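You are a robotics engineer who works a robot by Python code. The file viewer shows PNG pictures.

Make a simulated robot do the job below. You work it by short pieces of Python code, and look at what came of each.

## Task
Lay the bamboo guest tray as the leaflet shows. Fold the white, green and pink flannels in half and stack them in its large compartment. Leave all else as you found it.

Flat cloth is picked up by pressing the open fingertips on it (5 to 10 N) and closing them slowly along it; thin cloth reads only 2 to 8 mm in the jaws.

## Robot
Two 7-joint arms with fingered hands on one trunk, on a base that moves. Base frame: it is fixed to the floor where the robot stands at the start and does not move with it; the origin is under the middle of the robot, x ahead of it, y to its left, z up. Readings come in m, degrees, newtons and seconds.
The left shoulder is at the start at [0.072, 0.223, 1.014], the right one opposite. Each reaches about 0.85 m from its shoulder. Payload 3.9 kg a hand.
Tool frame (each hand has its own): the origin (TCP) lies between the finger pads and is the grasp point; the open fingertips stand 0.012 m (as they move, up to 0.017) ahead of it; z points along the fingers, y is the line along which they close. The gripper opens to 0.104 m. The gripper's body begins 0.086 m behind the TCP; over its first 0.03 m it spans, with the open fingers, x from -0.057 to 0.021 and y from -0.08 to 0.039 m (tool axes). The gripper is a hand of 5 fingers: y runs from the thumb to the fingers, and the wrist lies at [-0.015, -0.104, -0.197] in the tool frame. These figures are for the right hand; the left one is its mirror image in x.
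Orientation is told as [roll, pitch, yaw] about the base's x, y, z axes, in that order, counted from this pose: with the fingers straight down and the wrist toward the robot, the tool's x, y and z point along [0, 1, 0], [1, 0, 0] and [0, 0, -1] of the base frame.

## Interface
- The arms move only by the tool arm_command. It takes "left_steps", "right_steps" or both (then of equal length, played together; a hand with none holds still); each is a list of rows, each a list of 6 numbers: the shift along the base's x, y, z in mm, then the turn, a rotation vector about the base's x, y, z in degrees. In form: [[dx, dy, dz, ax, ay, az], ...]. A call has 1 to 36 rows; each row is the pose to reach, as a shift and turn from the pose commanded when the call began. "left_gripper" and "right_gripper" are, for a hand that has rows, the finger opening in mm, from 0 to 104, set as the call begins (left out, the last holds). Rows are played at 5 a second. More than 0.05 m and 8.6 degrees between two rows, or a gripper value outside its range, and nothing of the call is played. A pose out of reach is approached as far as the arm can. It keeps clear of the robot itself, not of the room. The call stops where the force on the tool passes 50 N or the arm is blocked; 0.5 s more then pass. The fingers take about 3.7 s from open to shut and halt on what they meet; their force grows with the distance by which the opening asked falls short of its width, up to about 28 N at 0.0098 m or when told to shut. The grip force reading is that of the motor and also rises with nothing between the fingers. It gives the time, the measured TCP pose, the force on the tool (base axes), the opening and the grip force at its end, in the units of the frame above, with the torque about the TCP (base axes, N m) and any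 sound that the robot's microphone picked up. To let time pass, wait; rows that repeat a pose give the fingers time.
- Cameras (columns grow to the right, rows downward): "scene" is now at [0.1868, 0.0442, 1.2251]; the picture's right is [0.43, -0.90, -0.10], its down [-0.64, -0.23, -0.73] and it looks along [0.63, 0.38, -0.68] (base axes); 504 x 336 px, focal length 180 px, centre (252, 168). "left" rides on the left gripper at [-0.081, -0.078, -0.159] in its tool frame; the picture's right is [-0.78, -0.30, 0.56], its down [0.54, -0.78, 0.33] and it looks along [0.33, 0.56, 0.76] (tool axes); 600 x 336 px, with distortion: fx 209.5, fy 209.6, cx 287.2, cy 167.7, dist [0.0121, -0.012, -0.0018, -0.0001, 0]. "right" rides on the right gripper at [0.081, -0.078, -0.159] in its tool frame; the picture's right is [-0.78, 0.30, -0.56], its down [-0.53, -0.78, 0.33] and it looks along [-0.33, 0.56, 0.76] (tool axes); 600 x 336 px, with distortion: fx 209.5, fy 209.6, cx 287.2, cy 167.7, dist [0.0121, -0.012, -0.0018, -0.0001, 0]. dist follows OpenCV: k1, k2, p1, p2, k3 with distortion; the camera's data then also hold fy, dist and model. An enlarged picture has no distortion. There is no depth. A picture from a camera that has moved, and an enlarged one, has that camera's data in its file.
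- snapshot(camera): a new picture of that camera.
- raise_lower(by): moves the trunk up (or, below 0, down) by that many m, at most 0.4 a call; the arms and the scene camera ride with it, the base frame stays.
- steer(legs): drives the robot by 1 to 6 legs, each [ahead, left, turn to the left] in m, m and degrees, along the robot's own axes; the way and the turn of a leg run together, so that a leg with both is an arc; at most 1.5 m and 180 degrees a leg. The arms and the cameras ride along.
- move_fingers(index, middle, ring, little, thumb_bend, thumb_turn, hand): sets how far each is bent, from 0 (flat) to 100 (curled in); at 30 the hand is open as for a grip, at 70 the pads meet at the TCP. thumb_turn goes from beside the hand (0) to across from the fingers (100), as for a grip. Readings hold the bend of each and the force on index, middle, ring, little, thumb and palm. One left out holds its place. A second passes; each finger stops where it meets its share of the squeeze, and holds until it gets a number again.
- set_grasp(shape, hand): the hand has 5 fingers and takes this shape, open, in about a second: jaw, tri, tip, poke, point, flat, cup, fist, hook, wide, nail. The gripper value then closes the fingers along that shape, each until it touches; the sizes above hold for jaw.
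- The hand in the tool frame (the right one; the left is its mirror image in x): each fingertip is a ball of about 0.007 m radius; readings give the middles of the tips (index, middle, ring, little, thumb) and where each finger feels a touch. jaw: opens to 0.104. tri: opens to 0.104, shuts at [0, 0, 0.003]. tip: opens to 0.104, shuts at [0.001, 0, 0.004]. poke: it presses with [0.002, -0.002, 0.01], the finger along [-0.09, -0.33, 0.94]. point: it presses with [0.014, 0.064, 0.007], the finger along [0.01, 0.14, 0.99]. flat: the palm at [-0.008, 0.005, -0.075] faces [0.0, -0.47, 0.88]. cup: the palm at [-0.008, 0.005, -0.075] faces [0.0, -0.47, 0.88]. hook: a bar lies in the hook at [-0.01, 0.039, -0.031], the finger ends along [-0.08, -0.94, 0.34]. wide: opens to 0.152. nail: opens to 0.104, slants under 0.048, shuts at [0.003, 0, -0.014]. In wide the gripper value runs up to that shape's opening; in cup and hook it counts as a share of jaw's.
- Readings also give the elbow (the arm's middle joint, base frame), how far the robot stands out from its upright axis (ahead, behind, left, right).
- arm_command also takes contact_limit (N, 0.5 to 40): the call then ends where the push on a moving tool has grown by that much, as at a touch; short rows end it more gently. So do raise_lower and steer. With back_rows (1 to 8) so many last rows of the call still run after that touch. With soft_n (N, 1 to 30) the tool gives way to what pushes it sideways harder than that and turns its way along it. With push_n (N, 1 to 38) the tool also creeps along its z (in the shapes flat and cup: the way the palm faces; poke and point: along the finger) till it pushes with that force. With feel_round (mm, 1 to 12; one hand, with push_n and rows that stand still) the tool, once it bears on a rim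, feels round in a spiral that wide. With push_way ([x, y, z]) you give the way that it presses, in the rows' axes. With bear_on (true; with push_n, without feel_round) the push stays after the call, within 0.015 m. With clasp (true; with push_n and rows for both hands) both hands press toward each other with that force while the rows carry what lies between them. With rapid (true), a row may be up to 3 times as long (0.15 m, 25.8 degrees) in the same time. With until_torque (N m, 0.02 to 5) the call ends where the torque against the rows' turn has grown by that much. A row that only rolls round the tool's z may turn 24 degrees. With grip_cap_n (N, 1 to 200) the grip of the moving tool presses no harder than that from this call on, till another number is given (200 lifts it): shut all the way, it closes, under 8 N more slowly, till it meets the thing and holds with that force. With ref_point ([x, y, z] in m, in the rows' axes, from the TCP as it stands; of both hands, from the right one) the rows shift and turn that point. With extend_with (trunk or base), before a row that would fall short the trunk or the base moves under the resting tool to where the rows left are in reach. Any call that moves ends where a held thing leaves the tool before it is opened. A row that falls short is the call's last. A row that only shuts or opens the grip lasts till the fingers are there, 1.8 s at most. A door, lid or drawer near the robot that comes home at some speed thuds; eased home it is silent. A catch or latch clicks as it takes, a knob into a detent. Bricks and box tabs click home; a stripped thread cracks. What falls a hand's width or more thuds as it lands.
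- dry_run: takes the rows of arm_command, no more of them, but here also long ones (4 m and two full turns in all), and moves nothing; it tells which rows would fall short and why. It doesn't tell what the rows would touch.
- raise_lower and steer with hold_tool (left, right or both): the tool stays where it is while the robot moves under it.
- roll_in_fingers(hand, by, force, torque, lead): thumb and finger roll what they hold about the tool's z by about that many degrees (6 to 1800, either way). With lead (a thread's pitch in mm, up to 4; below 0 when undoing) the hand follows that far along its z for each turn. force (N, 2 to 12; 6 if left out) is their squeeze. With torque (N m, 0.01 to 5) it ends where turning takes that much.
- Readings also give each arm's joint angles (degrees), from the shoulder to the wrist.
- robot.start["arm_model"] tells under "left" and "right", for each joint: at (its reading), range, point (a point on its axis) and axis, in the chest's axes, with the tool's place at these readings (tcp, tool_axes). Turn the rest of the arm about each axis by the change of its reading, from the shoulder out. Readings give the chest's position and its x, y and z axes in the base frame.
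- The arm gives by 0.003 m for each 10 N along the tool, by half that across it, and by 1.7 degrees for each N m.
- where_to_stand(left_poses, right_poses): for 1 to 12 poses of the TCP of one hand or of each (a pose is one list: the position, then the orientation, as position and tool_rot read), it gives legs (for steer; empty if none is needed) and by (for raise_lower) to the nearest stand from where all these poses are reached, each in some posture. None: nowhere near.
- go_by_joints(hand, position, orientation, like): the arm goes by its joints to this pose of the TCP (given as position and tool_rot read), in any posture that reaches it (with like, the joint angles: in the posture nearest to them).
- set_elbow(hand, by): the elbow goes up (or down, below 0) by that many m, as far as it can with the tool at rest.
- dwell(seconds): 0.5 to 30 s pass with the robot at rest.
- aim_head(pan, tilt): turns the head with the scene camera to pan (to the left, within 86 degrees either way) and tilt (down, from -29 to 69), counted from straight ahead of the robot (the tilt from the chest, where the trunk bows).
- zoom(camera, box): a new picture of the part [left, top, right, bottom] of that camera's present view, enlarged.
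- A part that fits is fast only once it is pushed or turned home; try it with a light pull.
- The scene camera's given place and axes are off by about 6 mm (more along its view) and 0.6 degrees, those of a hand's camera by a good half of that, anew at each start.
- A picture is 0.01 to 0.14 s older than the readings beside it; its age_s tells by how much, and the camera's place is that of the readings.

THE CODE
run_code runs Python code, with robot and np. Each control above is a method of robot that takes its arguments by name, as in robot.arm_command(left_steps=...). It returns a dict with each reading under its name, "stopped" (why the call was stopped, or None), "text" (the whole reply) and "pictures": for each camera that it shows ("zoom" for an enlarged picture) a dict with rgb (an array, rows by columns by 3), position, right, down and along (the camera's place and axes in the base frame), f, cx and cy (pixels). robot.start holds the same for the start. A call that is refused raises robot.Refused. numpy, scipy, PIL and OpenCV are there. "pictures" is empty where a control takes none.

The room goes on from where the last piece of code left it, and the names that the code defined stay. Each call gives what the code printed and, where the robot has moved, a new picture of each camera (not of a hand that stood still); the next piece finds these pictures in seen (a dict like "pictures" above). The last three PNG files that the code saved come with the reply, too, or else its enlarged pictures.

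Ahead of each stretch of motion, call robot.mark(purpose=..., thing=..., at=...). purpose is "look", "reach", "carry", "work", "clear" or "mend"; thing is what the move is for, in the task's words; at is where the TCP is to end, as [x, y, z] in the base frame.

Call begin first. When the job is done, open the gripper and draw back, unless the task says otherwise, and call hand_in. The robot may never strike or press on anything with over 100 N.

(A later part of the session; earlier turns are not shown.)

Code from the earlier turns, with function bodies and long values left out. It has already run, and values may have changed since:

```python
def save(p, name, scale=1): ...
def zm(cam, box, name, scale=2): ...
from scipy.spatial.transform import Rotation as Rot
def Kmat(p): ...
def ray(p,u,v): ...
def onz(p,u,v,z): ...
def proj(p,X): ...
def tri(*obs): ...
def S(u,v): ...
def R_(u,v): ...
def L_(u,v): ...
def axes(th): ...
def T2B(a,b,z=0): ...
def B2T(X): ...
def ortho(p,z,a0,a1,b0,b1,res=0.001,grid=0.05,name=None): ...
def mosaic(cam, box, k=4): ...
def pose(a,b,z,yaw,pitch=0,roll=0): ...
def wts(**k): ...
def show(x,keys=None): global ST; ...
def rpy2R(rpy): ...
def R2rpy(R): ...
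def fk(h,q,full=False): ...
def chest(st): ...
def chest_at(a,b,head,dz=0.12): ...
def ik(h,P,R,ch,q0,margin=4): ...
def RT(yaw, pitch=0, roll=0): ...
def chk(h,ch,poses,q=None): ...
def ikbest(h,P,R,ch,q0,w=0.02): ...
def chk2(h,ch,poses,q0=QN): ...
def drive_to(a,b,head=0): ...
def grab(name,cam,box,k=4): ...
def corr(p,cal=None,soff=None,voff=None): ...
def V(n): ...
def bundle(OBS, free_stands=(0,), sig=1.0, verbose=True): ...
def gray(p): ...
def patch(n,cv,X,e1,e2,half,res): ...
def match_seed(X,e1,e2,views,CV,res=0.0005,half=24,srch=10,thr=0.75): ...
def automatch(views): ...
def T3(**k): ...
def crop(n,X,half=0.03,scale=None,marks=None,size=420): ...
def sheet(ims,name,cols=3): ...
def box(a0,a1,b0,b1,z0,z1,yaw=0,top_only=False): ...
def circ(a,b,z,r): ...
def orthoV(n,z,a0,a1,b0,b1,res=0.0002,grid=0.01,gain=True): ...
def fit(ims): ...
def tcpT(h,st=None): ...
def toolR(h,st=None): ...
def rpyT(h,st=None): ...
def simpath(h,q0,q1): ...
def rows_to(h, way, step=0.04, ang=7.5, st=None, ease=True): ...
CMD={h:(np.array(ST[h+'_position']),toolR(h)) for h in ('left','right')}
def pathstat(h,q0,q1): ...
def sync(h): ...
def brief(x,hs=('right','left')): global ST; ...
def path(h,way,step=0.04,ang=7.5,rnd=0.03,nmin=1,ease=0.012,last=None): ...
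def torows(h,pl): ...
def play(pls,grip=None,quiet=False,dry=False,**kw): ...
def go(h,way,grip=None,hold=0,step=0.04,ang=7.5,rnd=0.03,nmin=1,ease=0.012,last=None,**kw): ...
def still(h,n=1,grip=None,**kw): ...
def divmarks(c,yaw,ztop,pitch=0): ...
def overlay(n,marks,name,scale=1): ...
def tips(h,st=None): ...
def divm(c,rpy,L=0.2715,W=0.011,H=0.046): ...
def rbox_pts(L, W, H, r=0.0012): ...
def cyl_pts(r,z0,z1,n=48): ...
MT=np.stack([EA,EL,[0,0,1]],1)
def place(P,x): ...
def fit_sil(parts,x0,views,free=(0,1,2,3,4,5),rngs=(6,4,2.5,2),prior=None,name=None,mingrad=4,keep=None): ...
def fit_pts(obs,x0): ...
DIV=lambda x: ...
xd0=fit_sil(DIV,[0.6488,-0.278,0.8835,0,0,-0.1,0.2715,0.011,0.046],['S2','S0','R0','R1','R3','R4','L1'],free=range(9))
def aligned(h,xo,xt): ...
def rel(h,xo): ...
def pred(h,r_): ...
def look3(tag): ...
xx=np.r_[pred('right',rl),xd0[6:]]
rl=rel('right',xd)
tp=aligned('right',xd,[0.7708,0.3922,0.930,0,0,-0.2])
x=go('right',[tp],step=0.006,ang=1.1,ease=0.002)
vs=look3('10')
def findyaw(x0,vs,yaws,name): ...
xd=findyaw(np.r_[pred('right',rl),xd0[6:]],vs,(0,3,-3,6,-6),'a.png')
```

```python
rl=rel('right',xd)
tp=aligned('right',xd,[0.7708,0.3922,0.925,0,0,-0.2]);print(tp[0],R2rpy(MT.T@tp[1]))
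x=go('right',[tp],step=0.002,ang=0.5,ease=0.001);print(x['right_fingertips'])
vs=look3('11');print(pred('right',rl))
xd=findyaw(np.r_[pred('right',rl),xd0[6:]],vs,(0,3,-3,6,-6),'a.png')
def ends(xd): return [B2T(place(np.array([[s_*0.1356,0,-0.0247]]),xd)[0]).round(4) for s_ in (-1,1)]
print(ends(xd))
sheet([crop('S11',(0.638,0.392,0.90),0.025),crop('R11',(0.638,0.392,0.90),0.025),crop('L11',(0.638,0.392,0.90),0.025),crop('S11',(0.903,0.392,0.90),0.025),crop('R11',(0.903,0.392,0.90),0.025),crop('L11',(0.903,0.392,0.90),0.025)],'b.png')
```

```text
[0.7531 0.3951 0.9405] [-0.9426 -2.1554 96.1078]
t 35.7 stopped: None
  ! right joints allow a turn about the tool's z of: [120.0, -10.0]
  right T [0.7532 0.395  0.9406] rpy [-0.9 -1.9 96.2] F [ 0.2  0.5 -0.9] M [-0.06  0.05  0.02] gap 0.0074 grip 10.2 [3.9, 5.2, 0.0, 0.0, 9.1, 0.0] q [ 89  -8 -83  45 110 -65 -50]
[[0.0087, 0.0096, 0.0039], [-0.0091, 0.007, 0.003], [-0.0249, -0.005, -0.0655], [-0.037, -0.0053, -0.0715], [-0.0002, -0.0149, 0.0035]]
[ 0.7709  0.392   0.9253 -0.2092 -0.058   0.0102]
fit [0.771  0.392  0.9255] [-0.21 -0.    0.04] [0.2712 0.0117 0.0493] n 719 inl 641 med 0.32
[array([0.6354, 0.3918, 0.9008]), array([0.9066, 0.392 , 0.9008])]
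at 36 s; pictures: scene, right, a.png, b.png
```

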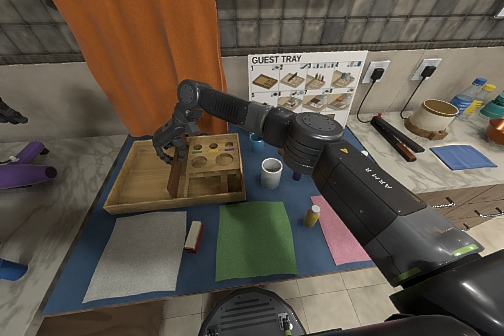

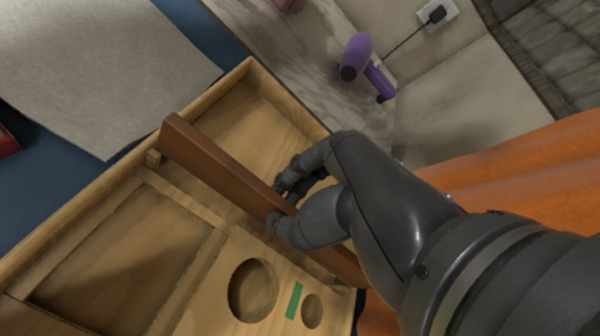

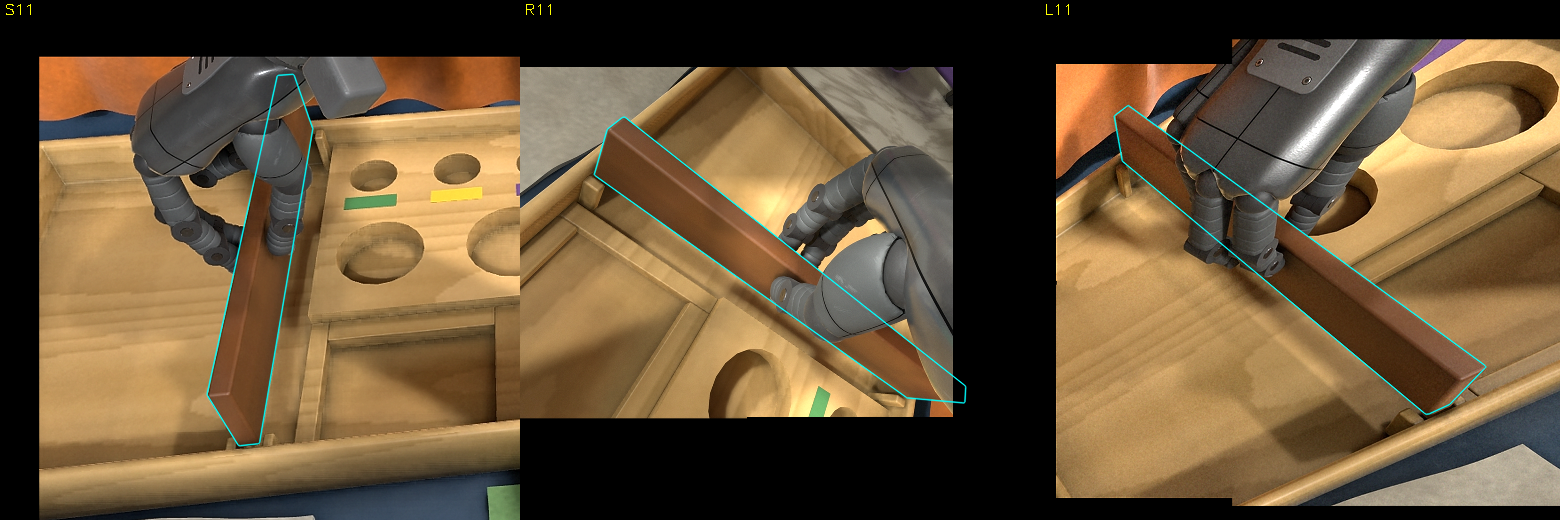

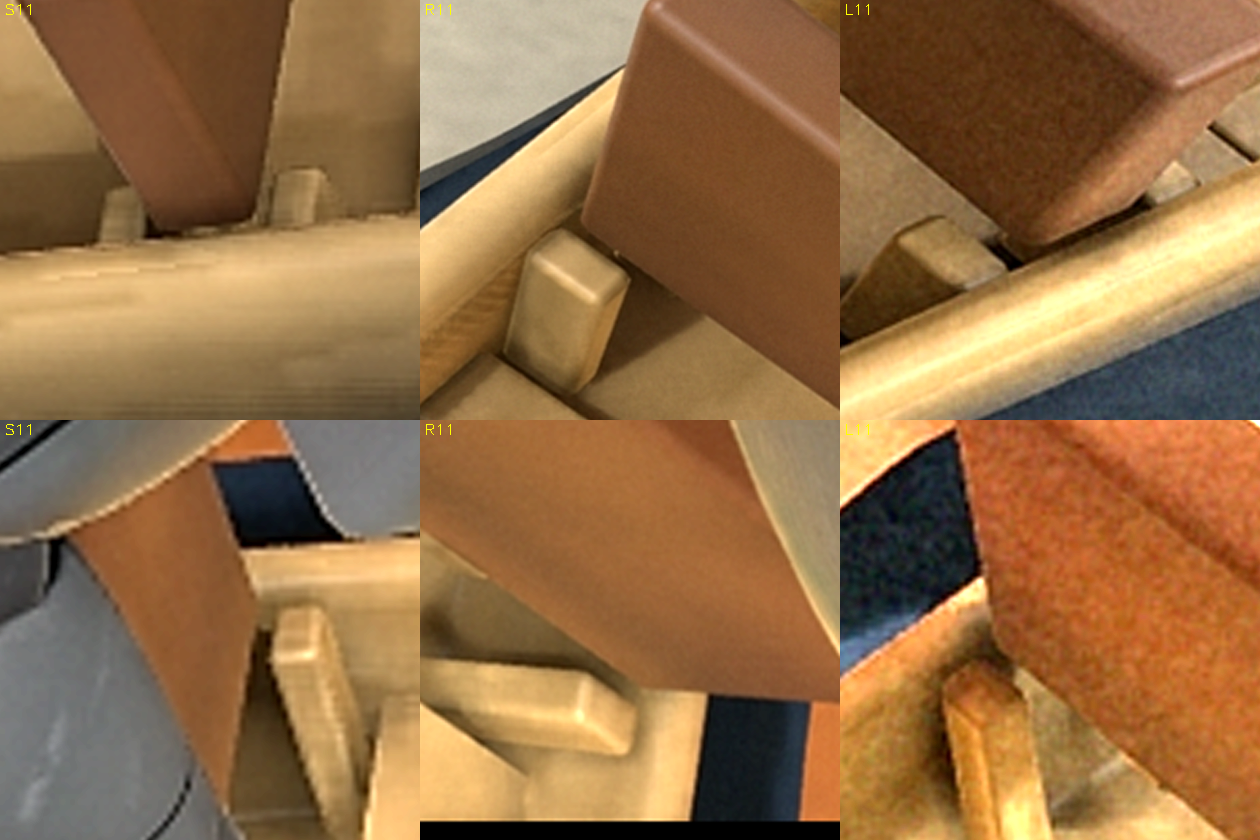

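```python
p,R=CMD['right'];p=B2T(p);R2=Rot.from_euler('z',-0.15,degrees=True).as_matrix()@R
x=go('right',[(p+[0,0.0003,-0.002],R2),(p+[0,0.0003,-0.038],R2)],step=0.005,ease=0.002,rnd=0.001,contact_limit=4);print(x['right_fingertips'])
vs=look3('12');print(pred('right',rl))
xd=findyaw(np.r_[pred('right',rl),xd0[6:]],vs,(0,),'a.png');print(ends(xd))
```

```text
t 38.3 stopped: stopped in row 10 (right hand): the force on the tool changed by as much as was asked; the commanded pose now lies on the row's line, as far along as the tool got
  ! right joints allow a turn about the tool's z of: [120.0, -10.0]
  ! stopped in row 10 (right hand): the force on the tool changed by as much as was asked; the commanded pose now lies on the row's line, as far along as the tool got
  right T [0.7535 0.3956 0.9076] rpy [-0.9 -1.9 96.2] F [ 0.4 -0.1 -0.1] M [-0.01  0.04  0.02] gap 0.007 grip 9.6 [4.2, 5.1, 0.1, 0.0, 9.4, 0.0] q [ 86  -8 -83  44 108 -63 -52]
[[0.0087, 0.0096, 0.0039], [-0.0091, 0.007, 0.003], [-0.0249, -0.005, -0.0655], [-0.037, -0.0053, -0.0715], [0.0011, -0.0152, 0.0034]]
[ 0.7712  0.3926  0.8923 -0.2092 -0.058   0.0102]
fit [0.7711 0.3924 0.8926] [ 0.28  0.09 -0.28] [0.2712 0.0117 0.0493] n 612 inl 528 med 0.22
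[array([0.6355, 0.3932, 0.8681]), array([0.9067, 0.3918, 0.8677])]
at 38 s; pictures: scene, right, a.png
```

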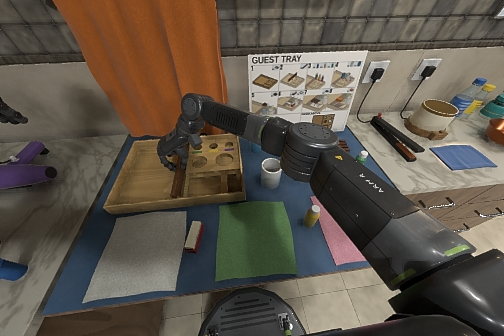

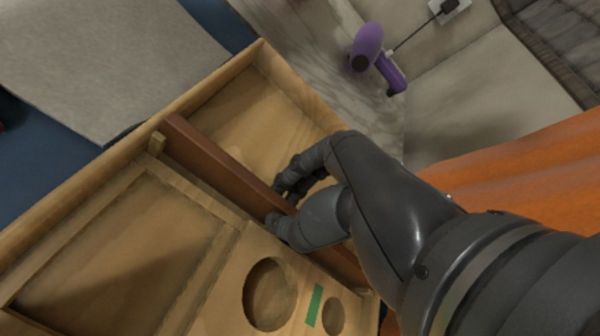

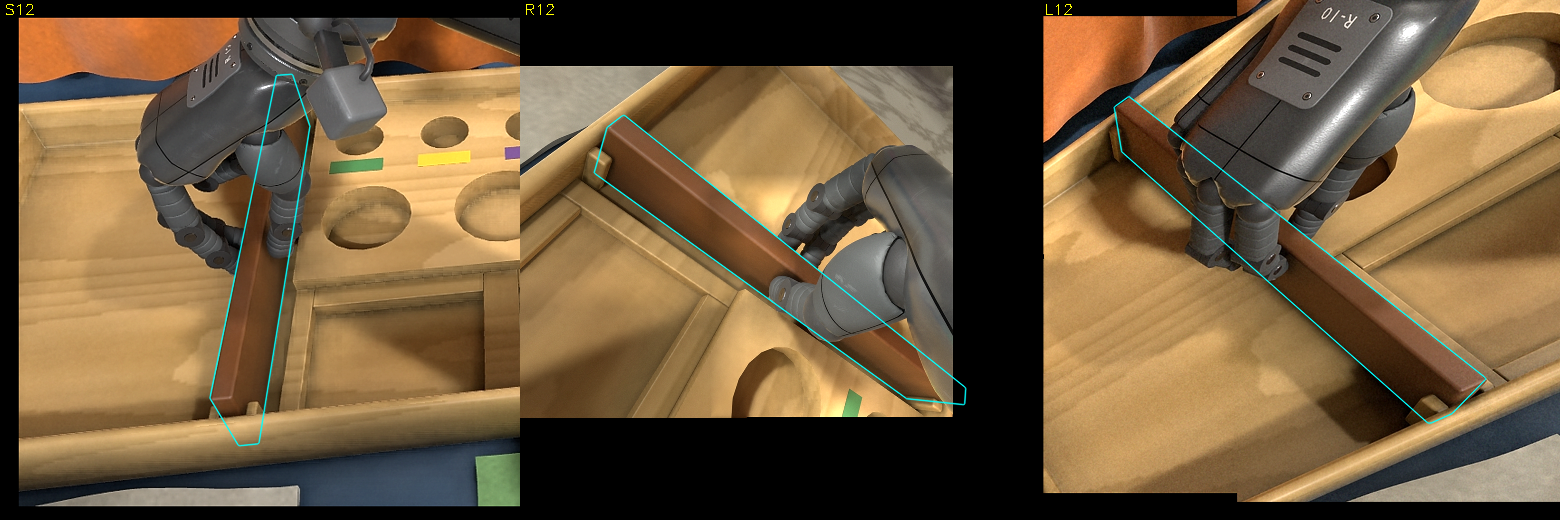

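```python
ZT=0.859
def BOT(x): return [np.vstack([cyl_pts(x[6],0.002,x[7]),cyl_pts(x[6]-0.002,0,0),cyl_pts(x[8],x[9],x[9])]),cyl_pts(x[8],x[9],x[10])]
allv=['S2','S1','S0','R1','L1','L0','R3']
xb={}
for nm,c in dict(yellow=(0.5287,0.0145),purple=(0.6945,-0.0007),green=(0.705,-0.2198)).items():
    xb[nm]=fit_sil(BOT,[*c,ZT,0,0,0,0.015,0.060,0.0105,0.068,0.083],['S2','S1','R1','L1'] ,free=(0,1,6,7,8,9,10),name='a.png' if nm=='yellow' else None)
CUP=lambda x:[np.vstack([cyl_pts(x[6],0.002,x[7]),cyl_pts(x[6]-0.002,0,0)])]
xcup=fit_sil(CUP,[0.687,0.095,ZT,0,0,0,0.031,0.085],['S2','S1','R1','L1','R2','R3'],free=(0,1,6,7),name='b.png')
xjar=fit_sil(CUP,[0.860,0.1155,ZT,0,0,0,0.027,0.058],['S2','S1','L0','L1','R2'],free=(0,1,6,7),name='c.png')
```

```text
fit [0.5287 0.0145 0.859 ] [0. 0. 0.] [0.016  0.0608 0.0111 0.6317 0.0829] n 370 inl 262 med 0.43
fit [ 0.6939 -0.0008  0.859 ] [0. 0. 0.] [0.016  0.0609 0.0106 0.0742 0.0842] n 299 inl 270 med 0.26
fit [ 0.7042 -0.2191  0.859 ] [0. 0. 0.] [0.0157 0.0622 0.0109 0.0693 0.0839] n 334 inl 283 med 0.38
fit [0.6872 0.0952 0.859 ] [0. 0. 0.] [0.0319 0.0847] n 492 inl 472 med 0.24
fit [0.8554 0.1162 0.859 ] [0. 0. 0.] [0.0276 0.059 ] n 283 inl 192 med 0.55
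at 38 s; pictures: a.png, b.png, c.png
```

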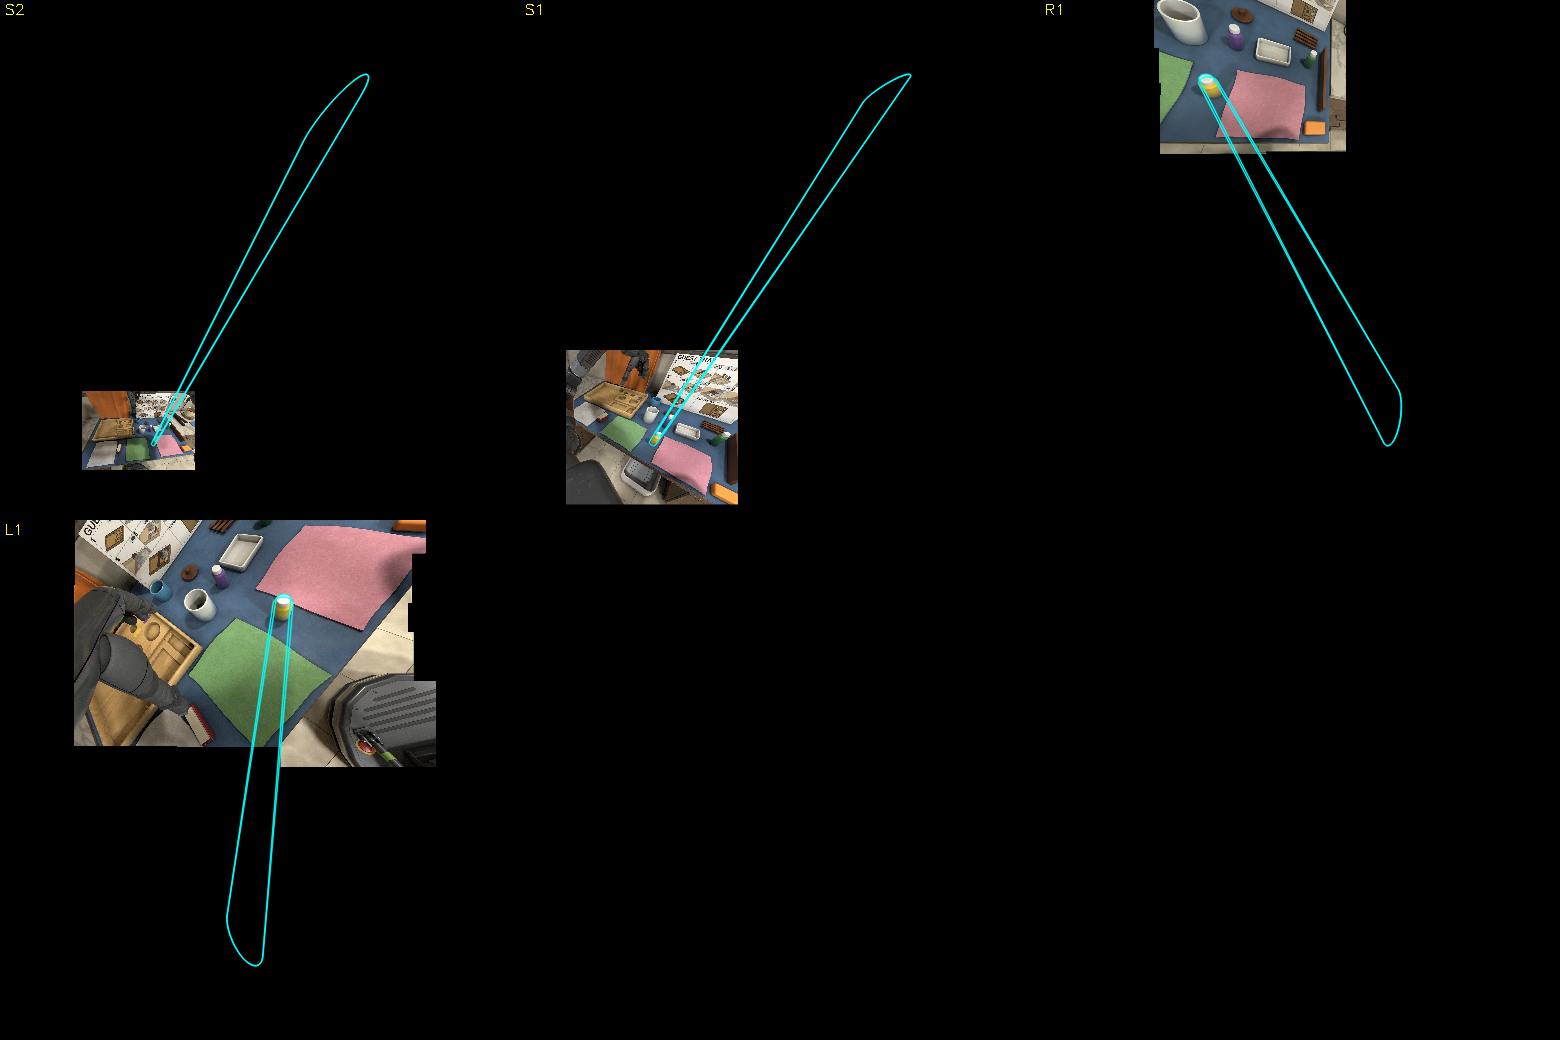

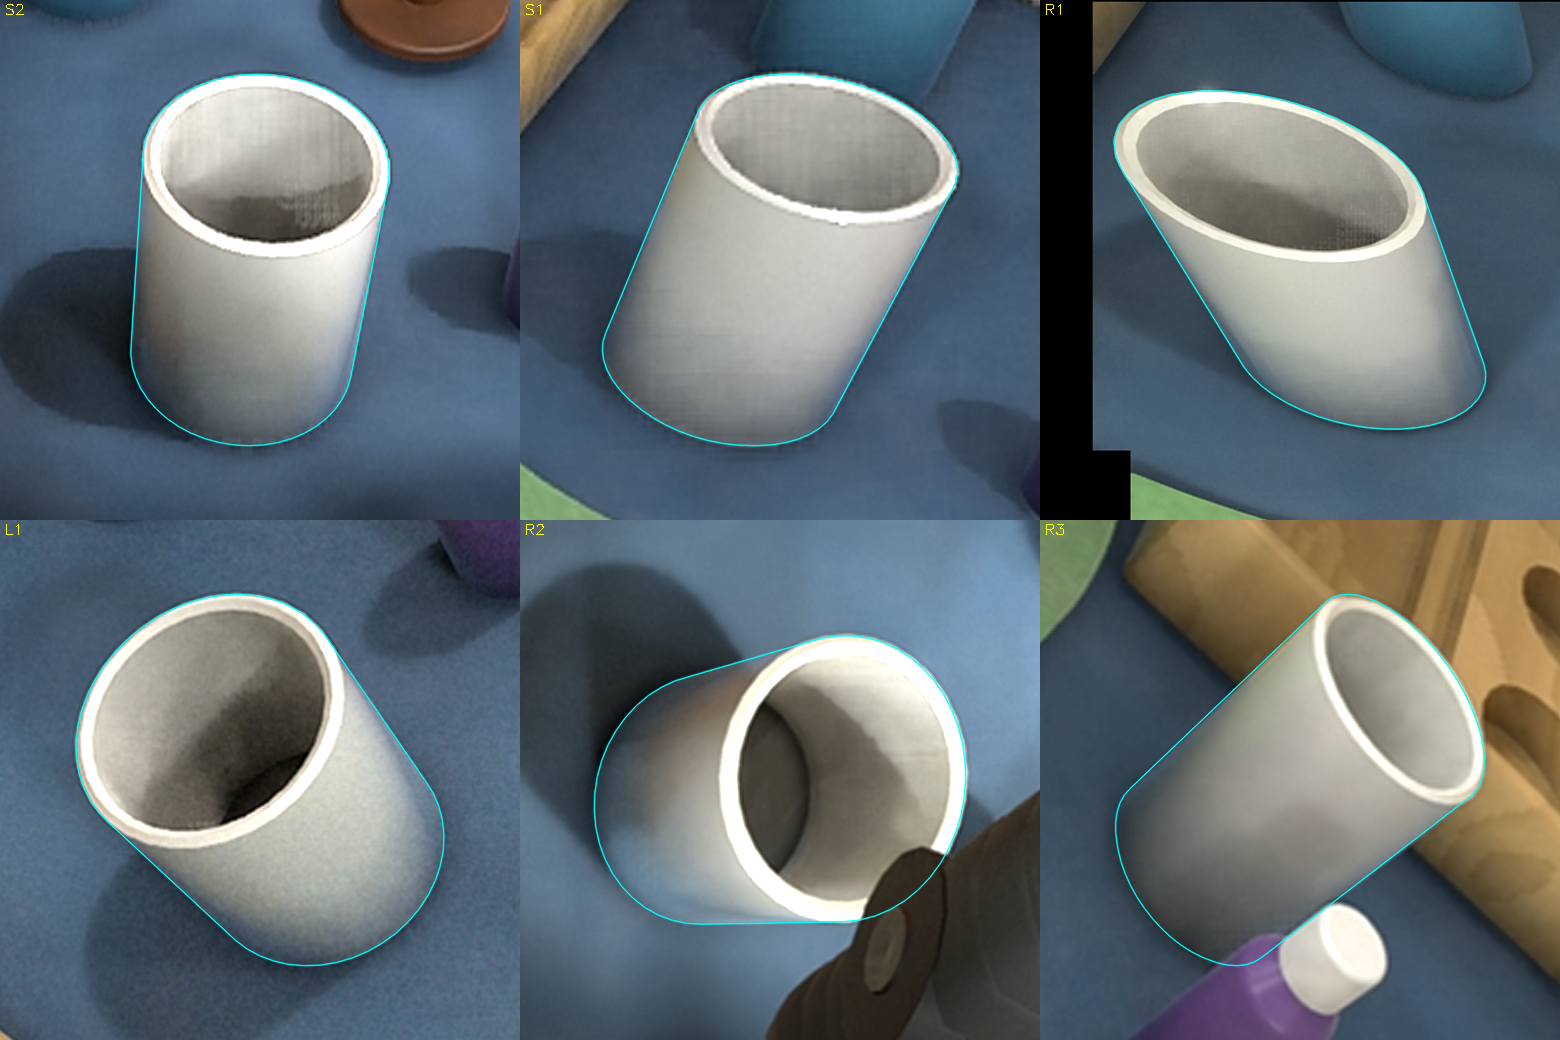

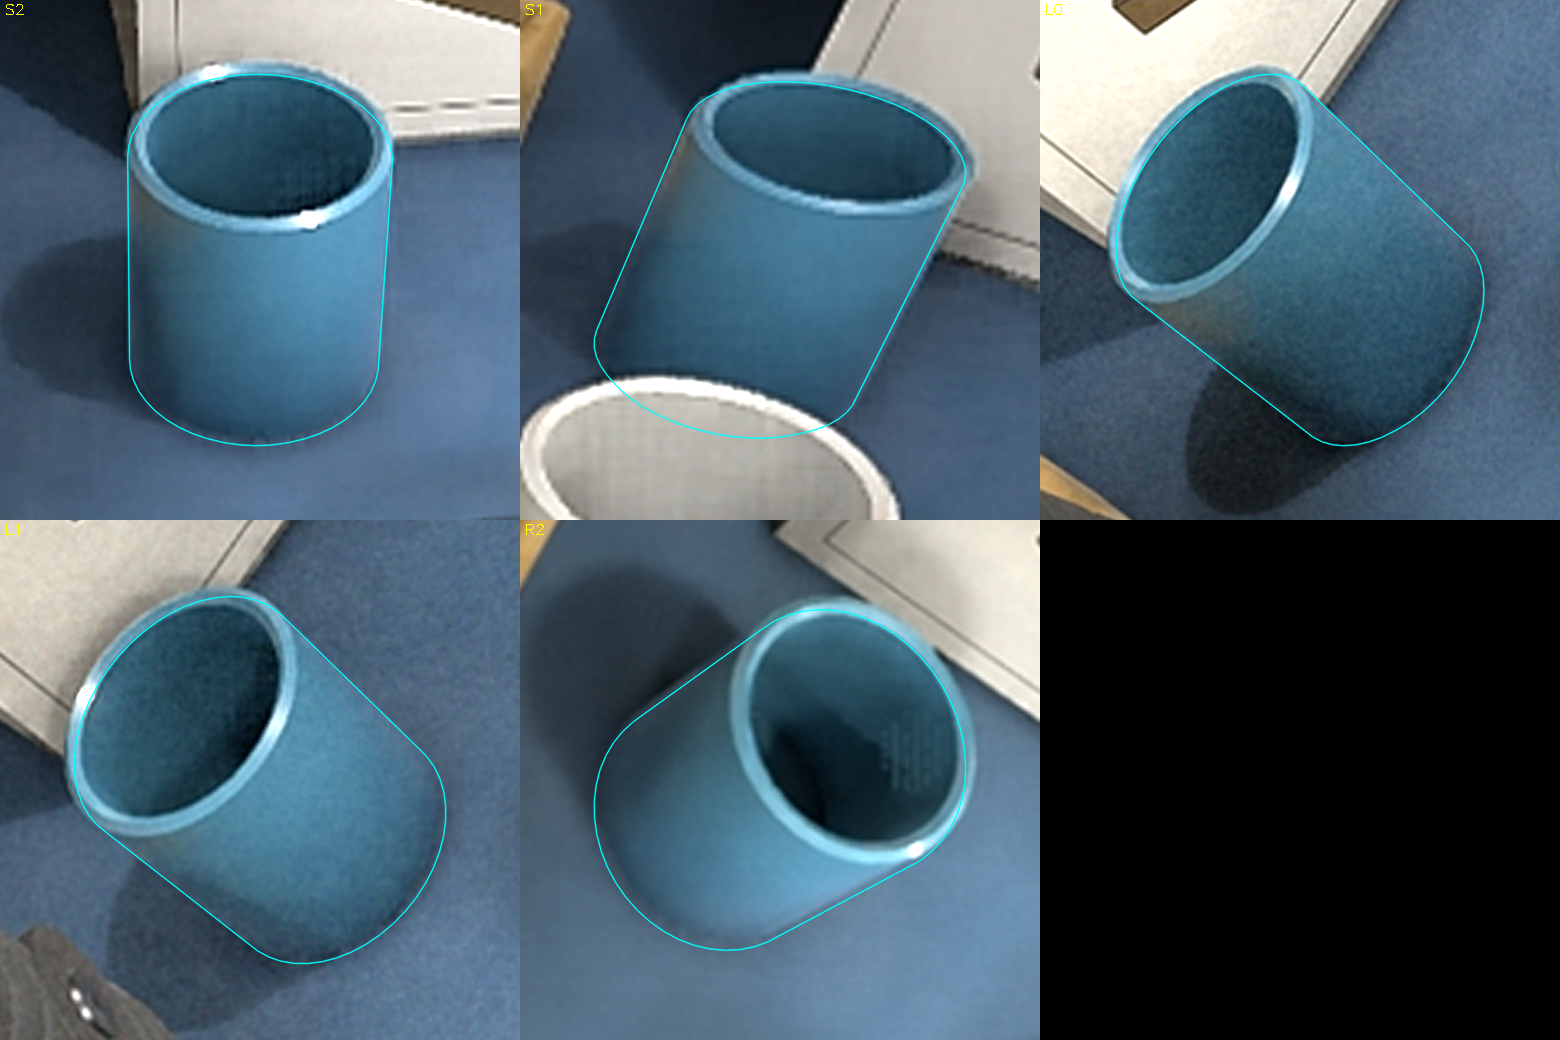

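```python
BS=[0.016,0.061,0.0108,0.069,0.084]
for nm in xb: xb[nm]=fit_sil(BOT,[*xb[nm][:3],0,0,0,*BS],['S2','S1','R1','L1'],free=(0,1),name='a.png' if nm=='yellow' else None)
xjar=fit_sil(CUP,[0.857,0.116,ZT,0,0,0,0.028,0.060],['S2','S1','L0','L1','R2'],free=(0,1,6),rngs=(2.5,2))
HOLE=lambda x:[cyl_pts(x[6],0,0,64)[:64]]
H={}
for nm,c in dict(green=(0.8675,0.344,0.017),yellow=(0.8675,0.284,0.017),purple=(0.8675,0.224,0.017),jar=(0.7895,0.334,0.029),cup=(0.7895,0.244,0.033)).items():
    print(nm);H[nm]=fit_sil(HOLE,[c[0],c[1],0.885,0,0,0,c[2]],['S2','R2','L2'],free=(0,1,2,6),rngs=(4,2.5,2))
for n in ('R5','R11','R12','S12','L12'):
    try: print(n);fit_sil(HOLE,H['jar' if n[0]!='L' else 'cup'],[n],free=(0,1),rngs=(6,4,2.5,2))
    except Exception as e: print(e)
CH=chest(ST)
chk2('right',CH,[('gpick',0.705,-0.22,0.91,0),('gplace',0.868,0.344,0.92,30),('gup',0.868,0.344,1.02,30),('ypick',0.529,0.0145,0.91,60),('ypick',0.529,0.0145,0.91,80),('yup',0.529,0.0145,1.02,70),('ppick',0.694,0,0.91,20),('pup',0.694,0,1.02,20)])
```

```text
fit [0.5287 0.0145 0.859 ] [0. 0. 0.] [0.016  0.061  0.0108 0.069  0.084 ] n 305 inl 294 med 0.25
fit [ 0.6939 -0.0008  0.859 ] [0. 0. 0.] [0.016  0.061  0.0108 0.069  0.084 ] n 309 inl 279 med 0.29
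fit [ 0.7042 -0.2191  0.859 ] [0. 0. 0.] [0.016  0.061  0.0108 0.069  0.084 ] n 314 inl 263 med 0.44
fit [0.8576 0.1159 0.859 ] [0. 0. 0.] [0.0278 0.06  ] n 277 inl 224 med 0.34
green
fit [0.8677 0.3437 0.8848] [0. 0. 0.] [0.0169] n 180 inl 180 med 0.06
yellow
fit [0.8675 0.2838 0.8848] [0. 0. 0.] [0.0169] n 180 inl 180 med 0.09
purple
fit [0.8673 0.224  0.8849] [0. 0. 0.] [0.0169] n 179 inl 179 med 0.10
jar
fit [0.7897 0.334  0.885 ] [0. 0. 0.] [0.0288] n 192 inl 191 med 0.14
cup
fit [0.7895 0.2442 0.885 ] [0. 0. 0.] [0.0328] n 224 inl 221 med 0.19
R5
fit [0.7902 0.3343 0.885 ] [0. 0. 0.] [0.0288] n 73 inl 73 med 0.27
R11
fit [0.7904 0.3344 0.885 ] [0. 0. 0.] [0.0288] n 63 inl 61 med 0.30
R12
fit [0.7903 0.3346 0.885 ] [0. 0. 0.] [0.0288] n 75 inl 71 med 0.42
S12
fit [0.7901 0.334  0.885 ] [0. 0. 0.] [0.0288] n 62 inl 58 med 0.15
L12
fit [0.7896 0.244  0.885 ] [0. 0. 0.] [0.0328] n 87 inl 81 med 0.23
  gpick      err   0.0 [ 51.  81. -50. 105.  68. -56.  27.] elbow [ 0.31 -0.33  1.11]
  gplace     err   0.0 [ 87.  -9. -81.  41.  64. -57.  23.] elbow [0.57 0.06 1.11]
  gup        err   0.0 [ 98. -10. -80.  39.  73. -64.  21.] elbow [0.57 0.07 1.17]
  ypick      err   0.0 [ 47.  81. -51. 141.  82. -54.  -2.] elbow [ 0.31 -0.33  1.11]
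  ypick      err   0.0 [ 51.  76. -53. 134.  98. -60. -30.] elbow [ 0.33 -0.32  1.09]
  yup        err   0.0 [ 79.  78. -57. 136. 109. -69. -12.] elbow [ 0.34 -0.33  1.14]
  ppick      err   0.0 [ 71.  62. -71. 120.  58. -65.  40.] elbow [ 0.42 -0.29  1.09]
  pup        err   0.0 [ 95.  62. -78. 119.  74. -72.  39.] elbow [ 0.43 -0.29  1.15]
at 38 s; pictures: a.png
```

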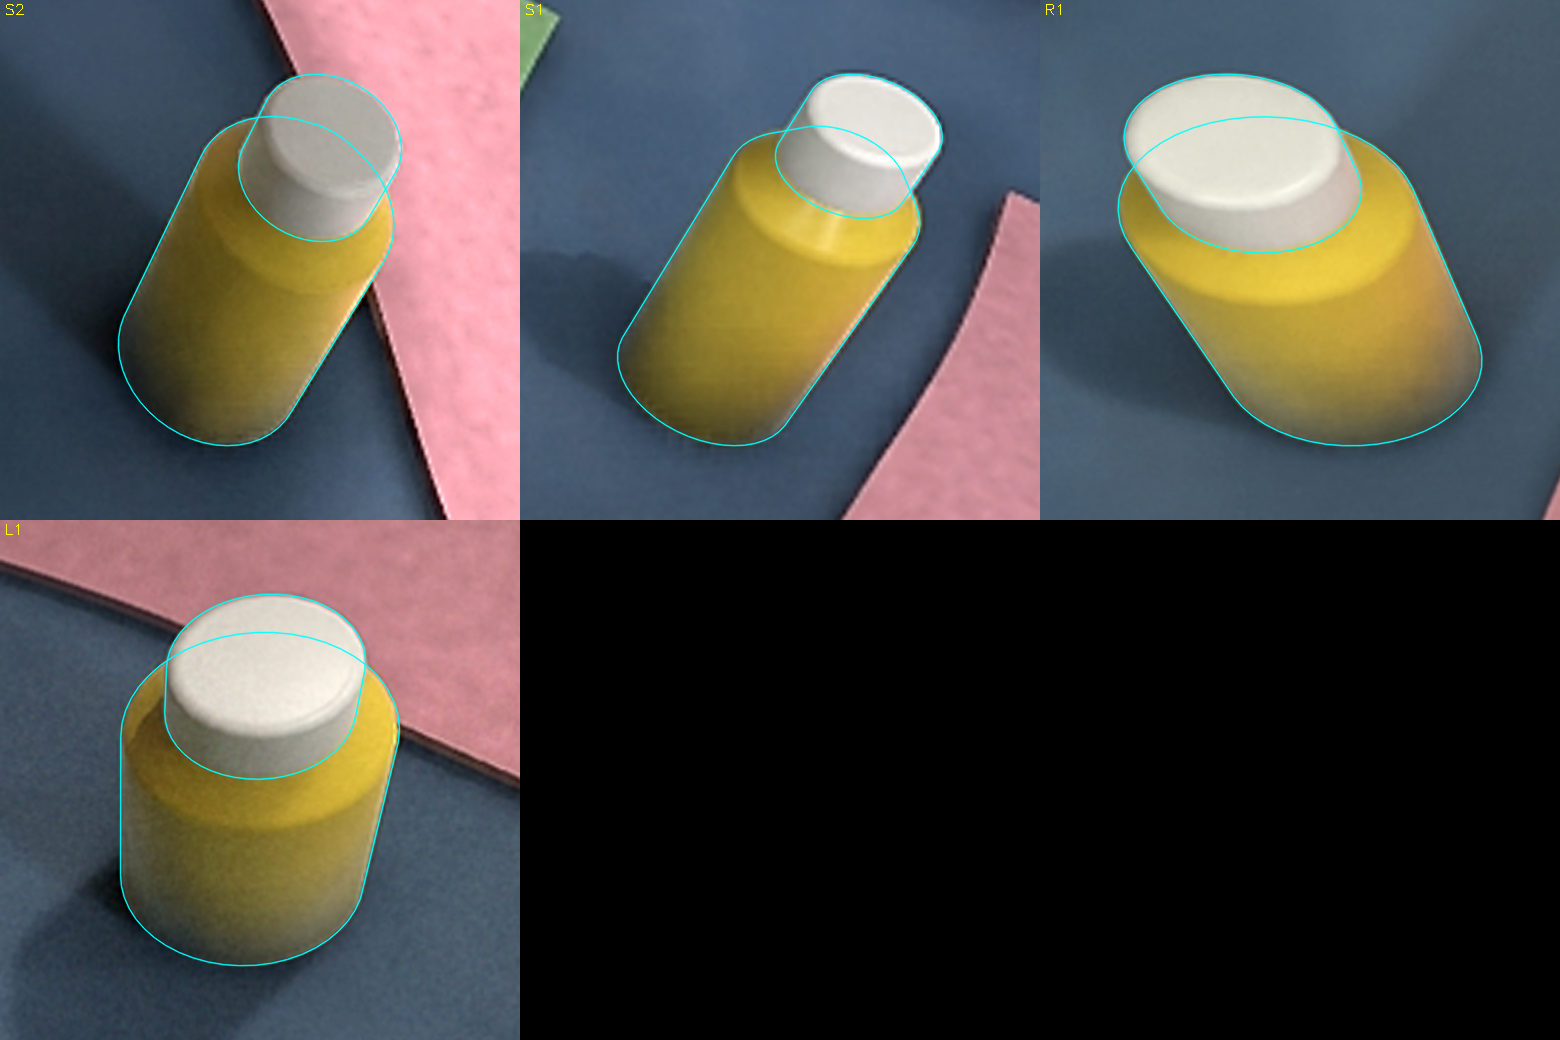

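```python
def release_and_go(h,way,grip,hold=2,up=0.05,**kw):
    p,R=CMD[h];p=B2T(p)
    pl=[CMD[h]]*hold+path(h,[(p+[0,0,up],R)]+way,**kw);return pl
robot.mark(purpose='clear',thing='divider of the guest tray',at=T2B(0.7535,0.3956,0.98).tolist())
x=still('right',1,grip=24,quiet=True)
g=xb['green']
robot.mark(purpose='reach',thing='green bottle',at=T2B(g[0],g[1],ZT+0.053).tolist())
pl=release_and_go('right',[((0.74,0.33,1.0),RT(80)),((g[0],g[1],1.0),RT(15)),((g[0],g[1],ZT+0.053),RT(15))],60,hold=0,up=0.06,step=0.045,rnd=0.04,ease=0.012,last=0.008)
play({'right':pl},dry=True)
x=play({'right':pl},{'right':60});print(x['right_fingertips'])
```

```text
t 39.9 stopped: None
  ! right joints allow a turn about the tool's z of: [120.0, -10.0]
22 rows: every row is in reach
right fingertips at the last pose, as now bent (base frame): [[0.739, 0.12, 0.908], [0.751, 0.106, 0.908], [0.741, 0.077, 0.967], [0.748, 0.067, 0.974], [0.715, 0.088, 0.908]]
t 45.5 stopped: None
  ! right joints allow a turn about the tool's z of: [170.0, -160.0]
  right T [ 0.7035 -0.2193  0.912 ] rpy [ 0.1 -0.4 14.9] F [ 0.4 -0.1  0.3] M [-0.02  0.08  0.02] gap 0.0597 grip 0.1 [0.0, 0.1, 0.0, 0.1, 0.0, 0.0] q [  97   83 -100  101   87  -46    4]
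[[0.0083, 0.037, 0.0045], [-0.0088, 0.0372, 0.0041], [-0.0254, -0.0071, -0.0551], [-0.0359, -0.0075, -0.0627], [-0.0002, -0.0378, 0.003]]
at 45 s; pictures: scene, right
```

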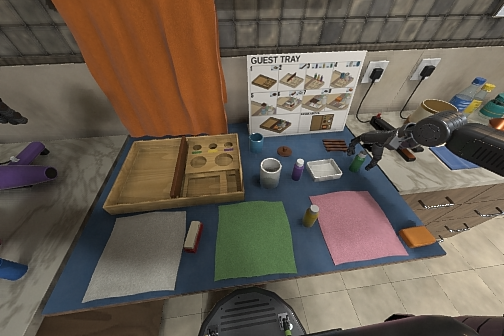

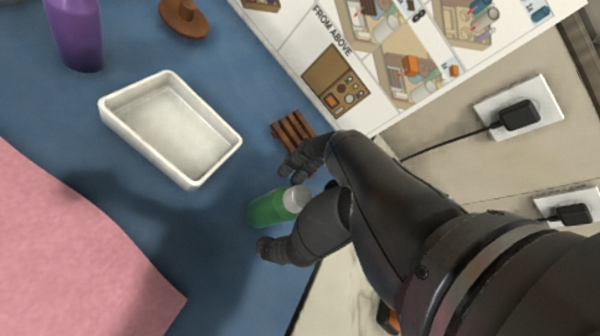

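```python
grab('R13','right',[30,0,350,270],4)
def lookat(tag,X,half=0.07,cams=('scene','right','left'),k=None):
    out=[]
    for cam in cams:
        p0=robot.zoom(camera=cam,box=[0,0,100,60])['pictures']['zoom']
        W,Hh=(504,336) if cam=='scene' else (600,336)
        f,cx,cy=(179.8,252,168) if cam=='scene' else (209.5,287.2,167.7)
        q=dict(p0);q.update(f=f,cx=cx,cy=cy);d=(T2B(*X)-q['position'])@q['along']
        if d<0.03: continue
        u,v=proj(q,T2B(*X))[0];hp=half*f/d
        if u<0 or v<0 or u>W or v>Hh: continue
        bx=[max(0,u-hp),max(0,v-hp),min(W,u+hp),min(Hh,v+hp)]
        kk=k or (6 if hp<45 else 4 if hp<80 else 3)
        bw,bh=W/kk,Hh/kk
        if bx[2]-bx[0]<bw: c=(bx[0]+bx[2])/2;bx[0],bx[2]=c-bw/2,c+bw/2
        if bx[3]-bx[1]<bh: c=(bx[1]+bx[3])/2;bx[1],bx[3]=c-bh/2,c+bh/2
        n=cam[0].upper()+tag;grab(n,cam,bx,kk);out.append(n)
    return out
robot.mark(purpose='carry',thing='green bottle',at=T2B(0.8677,0.3437,0.92).tolist())
x=still('right',3,grip=0,grip_cap_n=10);print(x['right_fingertips'])
vs=lookat('14',(g[0],g[1],0.90),cams=('scene','right'))
xo=fit_sil(BOT,g,vs,free=(0,1,3,4),name='a.png',rngs=(14,10,6,4,2.5,2))
```

```text
t 47.9 stopped: None
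  ! right joints allow a turn about the tool's z of: [170.0, -160.0]
  right T [ 0.7039 -0.2195  0.9113] rpy [ 0.1 -0.4 15. ] F [0.4 0.1 0.2] M [-0.03  0.04  0.  ] gap 0.025 grip 9.4 [5.4, 4.9, 0.0, 0.0, 9.3, 0.1] q [  97   83 -100  101   87  -46    4]
[[0.0076, 0.019, 0.0041], [-0.009, 0.0194, 0.0042], [-0.0263, -0.0069, -0.0631], [-0.0364, -0.0068, -0.0675], [0.0005, -0.0211, 0.0028]]
fit [ 0.704  -0.2197  0.859 ] [-0.09 -0.39  0.  ] [0.016  0.061  0.0108 0.069  0.084 ] n 167 inl 120 med 0.44
at 48 s; pictures: scene, right, a.png
```

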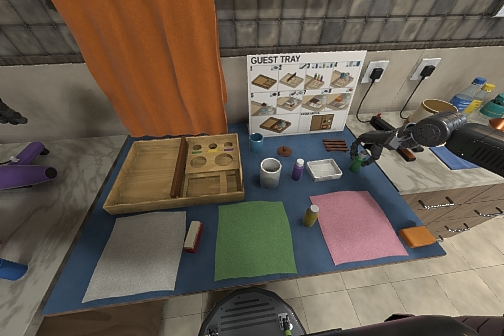

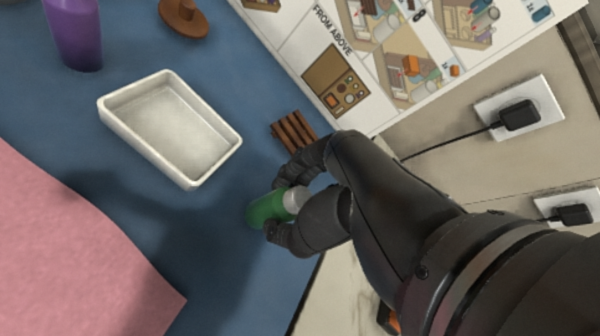

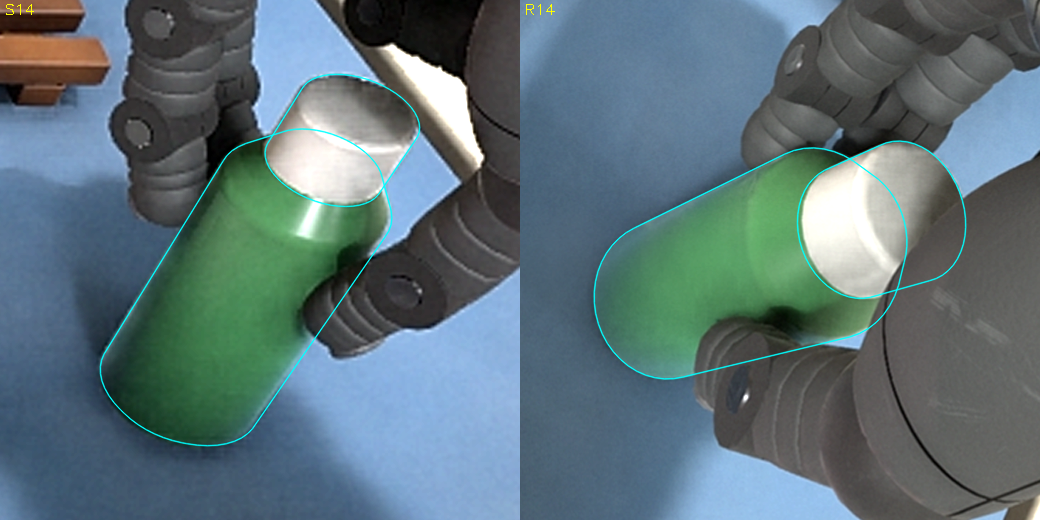

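```python
for uv in [(968,441),(790,305),(690,235),(600,165),(535,100),(425,20)]:
    print([B2T(onz(V('R2'),*uv,z)).round(3) for z in (0.87,0.90)])
for uv in [(790,440),(690,440),(610,452),(515,442),(450,447),(310,458)]:
    print([B2T(onz(V('S2'),*uv,z)).round(3) for z in (0.87,0.90)])
def target_tool(h,rl,xt,yaw):
    """tool pose that puts the held round thing (rl) upright with its base at xt, the hand yawed about as given"""
    R=RT(yaw);ax=R@rl[1][:,2];v=np.cross(ax,[0,0,1]);D=Rot.from_rotvec(v/max(np.linalg.norm(v),1e-9)*np.arcsin(np.linalg.norm(v))).as_matrix()
    R=D@R;return B2T(T2B(*xt)-R@rl[0]),R
rl=rel('right',xo);print(rl[0])
hp,hR=target_tool('right',rl,[*H['green'][:2],0.8895],30);print(hp,R2rpy(MT.T@hR))
p=tcpT('right')
way=[((p[0],p[1],1.02),CMD['right'][1]),((hp[0]-0.005,hp[1],1.02),hR),(hp+[0,0,0.02],hR),(hp,hR)]
go('right',way,step=0.045,rnd=0.05,ease=0.01,last=0.007,dry=True)
```

```text
[array([0.954, 0.225, 0.87 ]), array([0.93 , 0.227, 0.9  ])]
[array([0.96 , 0.377, 0.87 ]), array([0.936, 0.37 , 0.9  ])]
[array([0.959, 0.45 , 0.87 ]), array([0.935, 0.438, 0.9  ])]
[array([0.962, 0.512, 0.87 ]), array([0.938, 0.497, 0.9  ])]
[array([0.974, 0.562, 0.87 ]), array([0.949, 0.543, 0.9  ])]
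[array([0.974, 0.626, 0.87 ]), array([0.949, 0.604, 0.9  ])]
[array([0.962, 0.224, 0.87 ]), array([0.922, 0.223, 0.9  ])]
[array([0.972, 0.31 , 0.87 ]), array([0.932, 0.303, 0.9  ])]
[array([0.964, 0.377, 0.87 ]), array([0.925, 0.366, 0.9  ])]
[array([0.988, 0.459, 0.87 ]), array([0.947, 0.443, 0.9  ])]
[array([0.988, 0.513, 0.87 ]), array([0.947, 0.494, 0.9  ])]
[array([0.988, 0.626, 0.87 ]), array([0.947, 0.6  , 0.9  ])]
[-0.0003 -0.0003  0.0523]
[0.8679 0.3439 0.9418] [ 0.2883 -0.0468 29.9999]
22 rows: every row is in reach
right fingertips at the last pose, as now bent (base frame): [[0.643, 0.7, 0.937], [0.657, 0.691, 0.937], [0.655, 0.66, 1.004], [0.664, 0.653, 1.009], [0.626, 0.664, 0.938]]
at 48 s; pictures: scene
```

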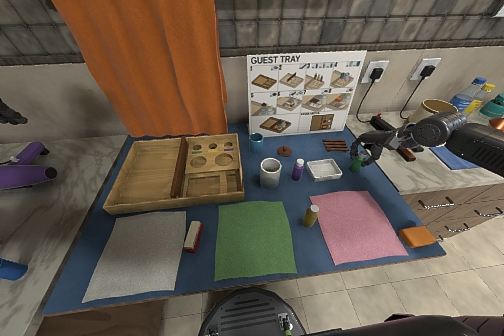

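```python
x=go('right',way,step=0.045,rnd=0.05,ease=0.01,last=0.007);print(x['right_fingertips'])
vs=lookat('15',(0.8677,0.3437,0.92));x0=np.r_[pred('right',rl),BS];print(x0)
xo=fit_sil(BOT,x0,vs,free=(0,1,2,3,4),name='a.png',rngs=(14,10,6,4,2.5,2))
for n in vs: fit_sil(HOLE,H['jar'],[n],free=(0,1),rngs=(6,4,2.5,2))
```

```text
t 52.8 stopped: None
  ! right joints allow a turn about the tool's z of: [40.0, -30.0]
  right T [0.8687 0.3443 0.9405] rpy [ 0.1 -0.2 29.8] F [ 0.4 -0.2 -0.6] M [0.03 0.04 0.02] gap 0.025 grip 9.6 [4.7, 4.7, 0.0, 0.0, 9.4, 0.0] q [ 94  -8 -93  43  77 -54  26]
[[0.0094, 0.0181, 0.0031], [-0.0098, 0.02, 0.0028], [-0.0259, -0.0043, -0.0651], [-0.0374, -0.0058, -0.0692], [0.0005, -0.0211, 0.0028]]
[ 0.8686  0.3441  0.8882 -0.1423 -0.1967 14.8003  0.016   0.061   0.0108  0.069   0.084 ]
fit [0.8682 0.344  0.8885] [-0.15 -0.59 14.8 ] [0.016  0.061  0.0108 0.069  0.084 ] n 249 inl 170 med 0.59
fit [0.79  0.334 0.885] [0. 0. 0.] [0.0288] n 63 inl 63 med 0.12
fit [0.7907 0.3341 0.885 ] [0. 0. 0.] [0.0288] n 31 inl 29 med 0.31
fit [0.7898 0.3337 0.885 ] [0. 0. 0.] [0.0288] n 37 inl 30 med 0.31
at 53 s; pictures: scene, right, a.png
```

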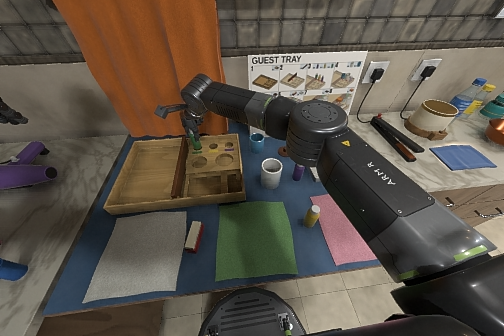

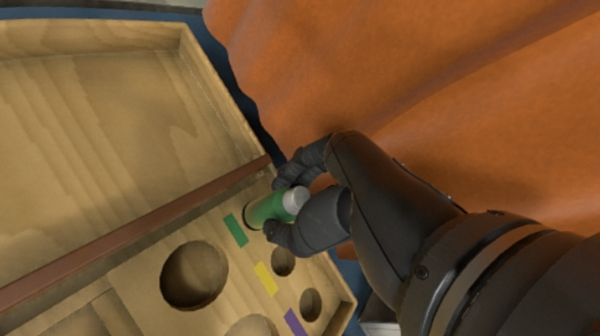

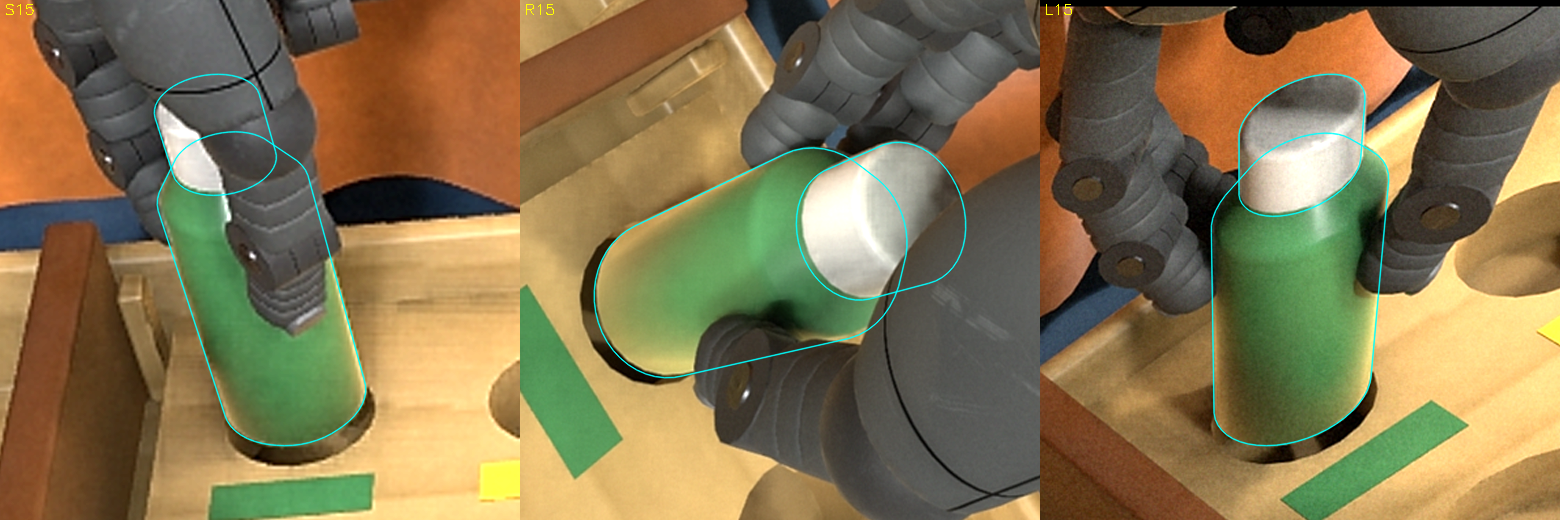

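```python
def lower(h,xo,tgt,zb,over=0.003,limit=4,R=None):
    p,Rr=CMD[h];p=B2T(p);R=Rr if R is None else R
    d=np.array([tgt[0]-xo[0],tgt[1]-xo[1],0]);dz=xo[2]-zb+over
    return go(h,[(p+d+[0,0,-0.001],R),(p+d+[0,0,-dz],R)],step=0.005,ease=0.002,last=0.003,rnd=0.001,contact_limit=limit)
rl=rel('right',xo)
x=lower('right',xo,(0.868,0.3437),0.867);print(pred('right',rl))
```

```text
t 55.1 stopped: stopped in row 7 (right hand): the force on the tool changed by as much as was asked; the commanded pose now lies on the row's line, as far along as the tool got
  ! right joints allow a turn about the tool's z of: [40.0, -30.0]
  ! stopped in row 7 (right hand): the force on the tool changed by as much as was asked; the commanded pose now lies on the row's line, as far along as the tool got
  right T [0.8688 0.3448 0.9191] rpy [ 0.2 -0.1 29.8] F [ 0.5 -0.   2. ] M [-0.04  0.08  0.01] gap 0.0246 grip 9.7 [4.4, 5.0, 0.0, 0.0, 9.4, 0.1] q [ 92  -8 -93  42  76 -52  26]
[ 0.8682  0.3445  0.8671 -0.0796 -0.4628 14.7999]
at 55 s; pictures: scene, right
```

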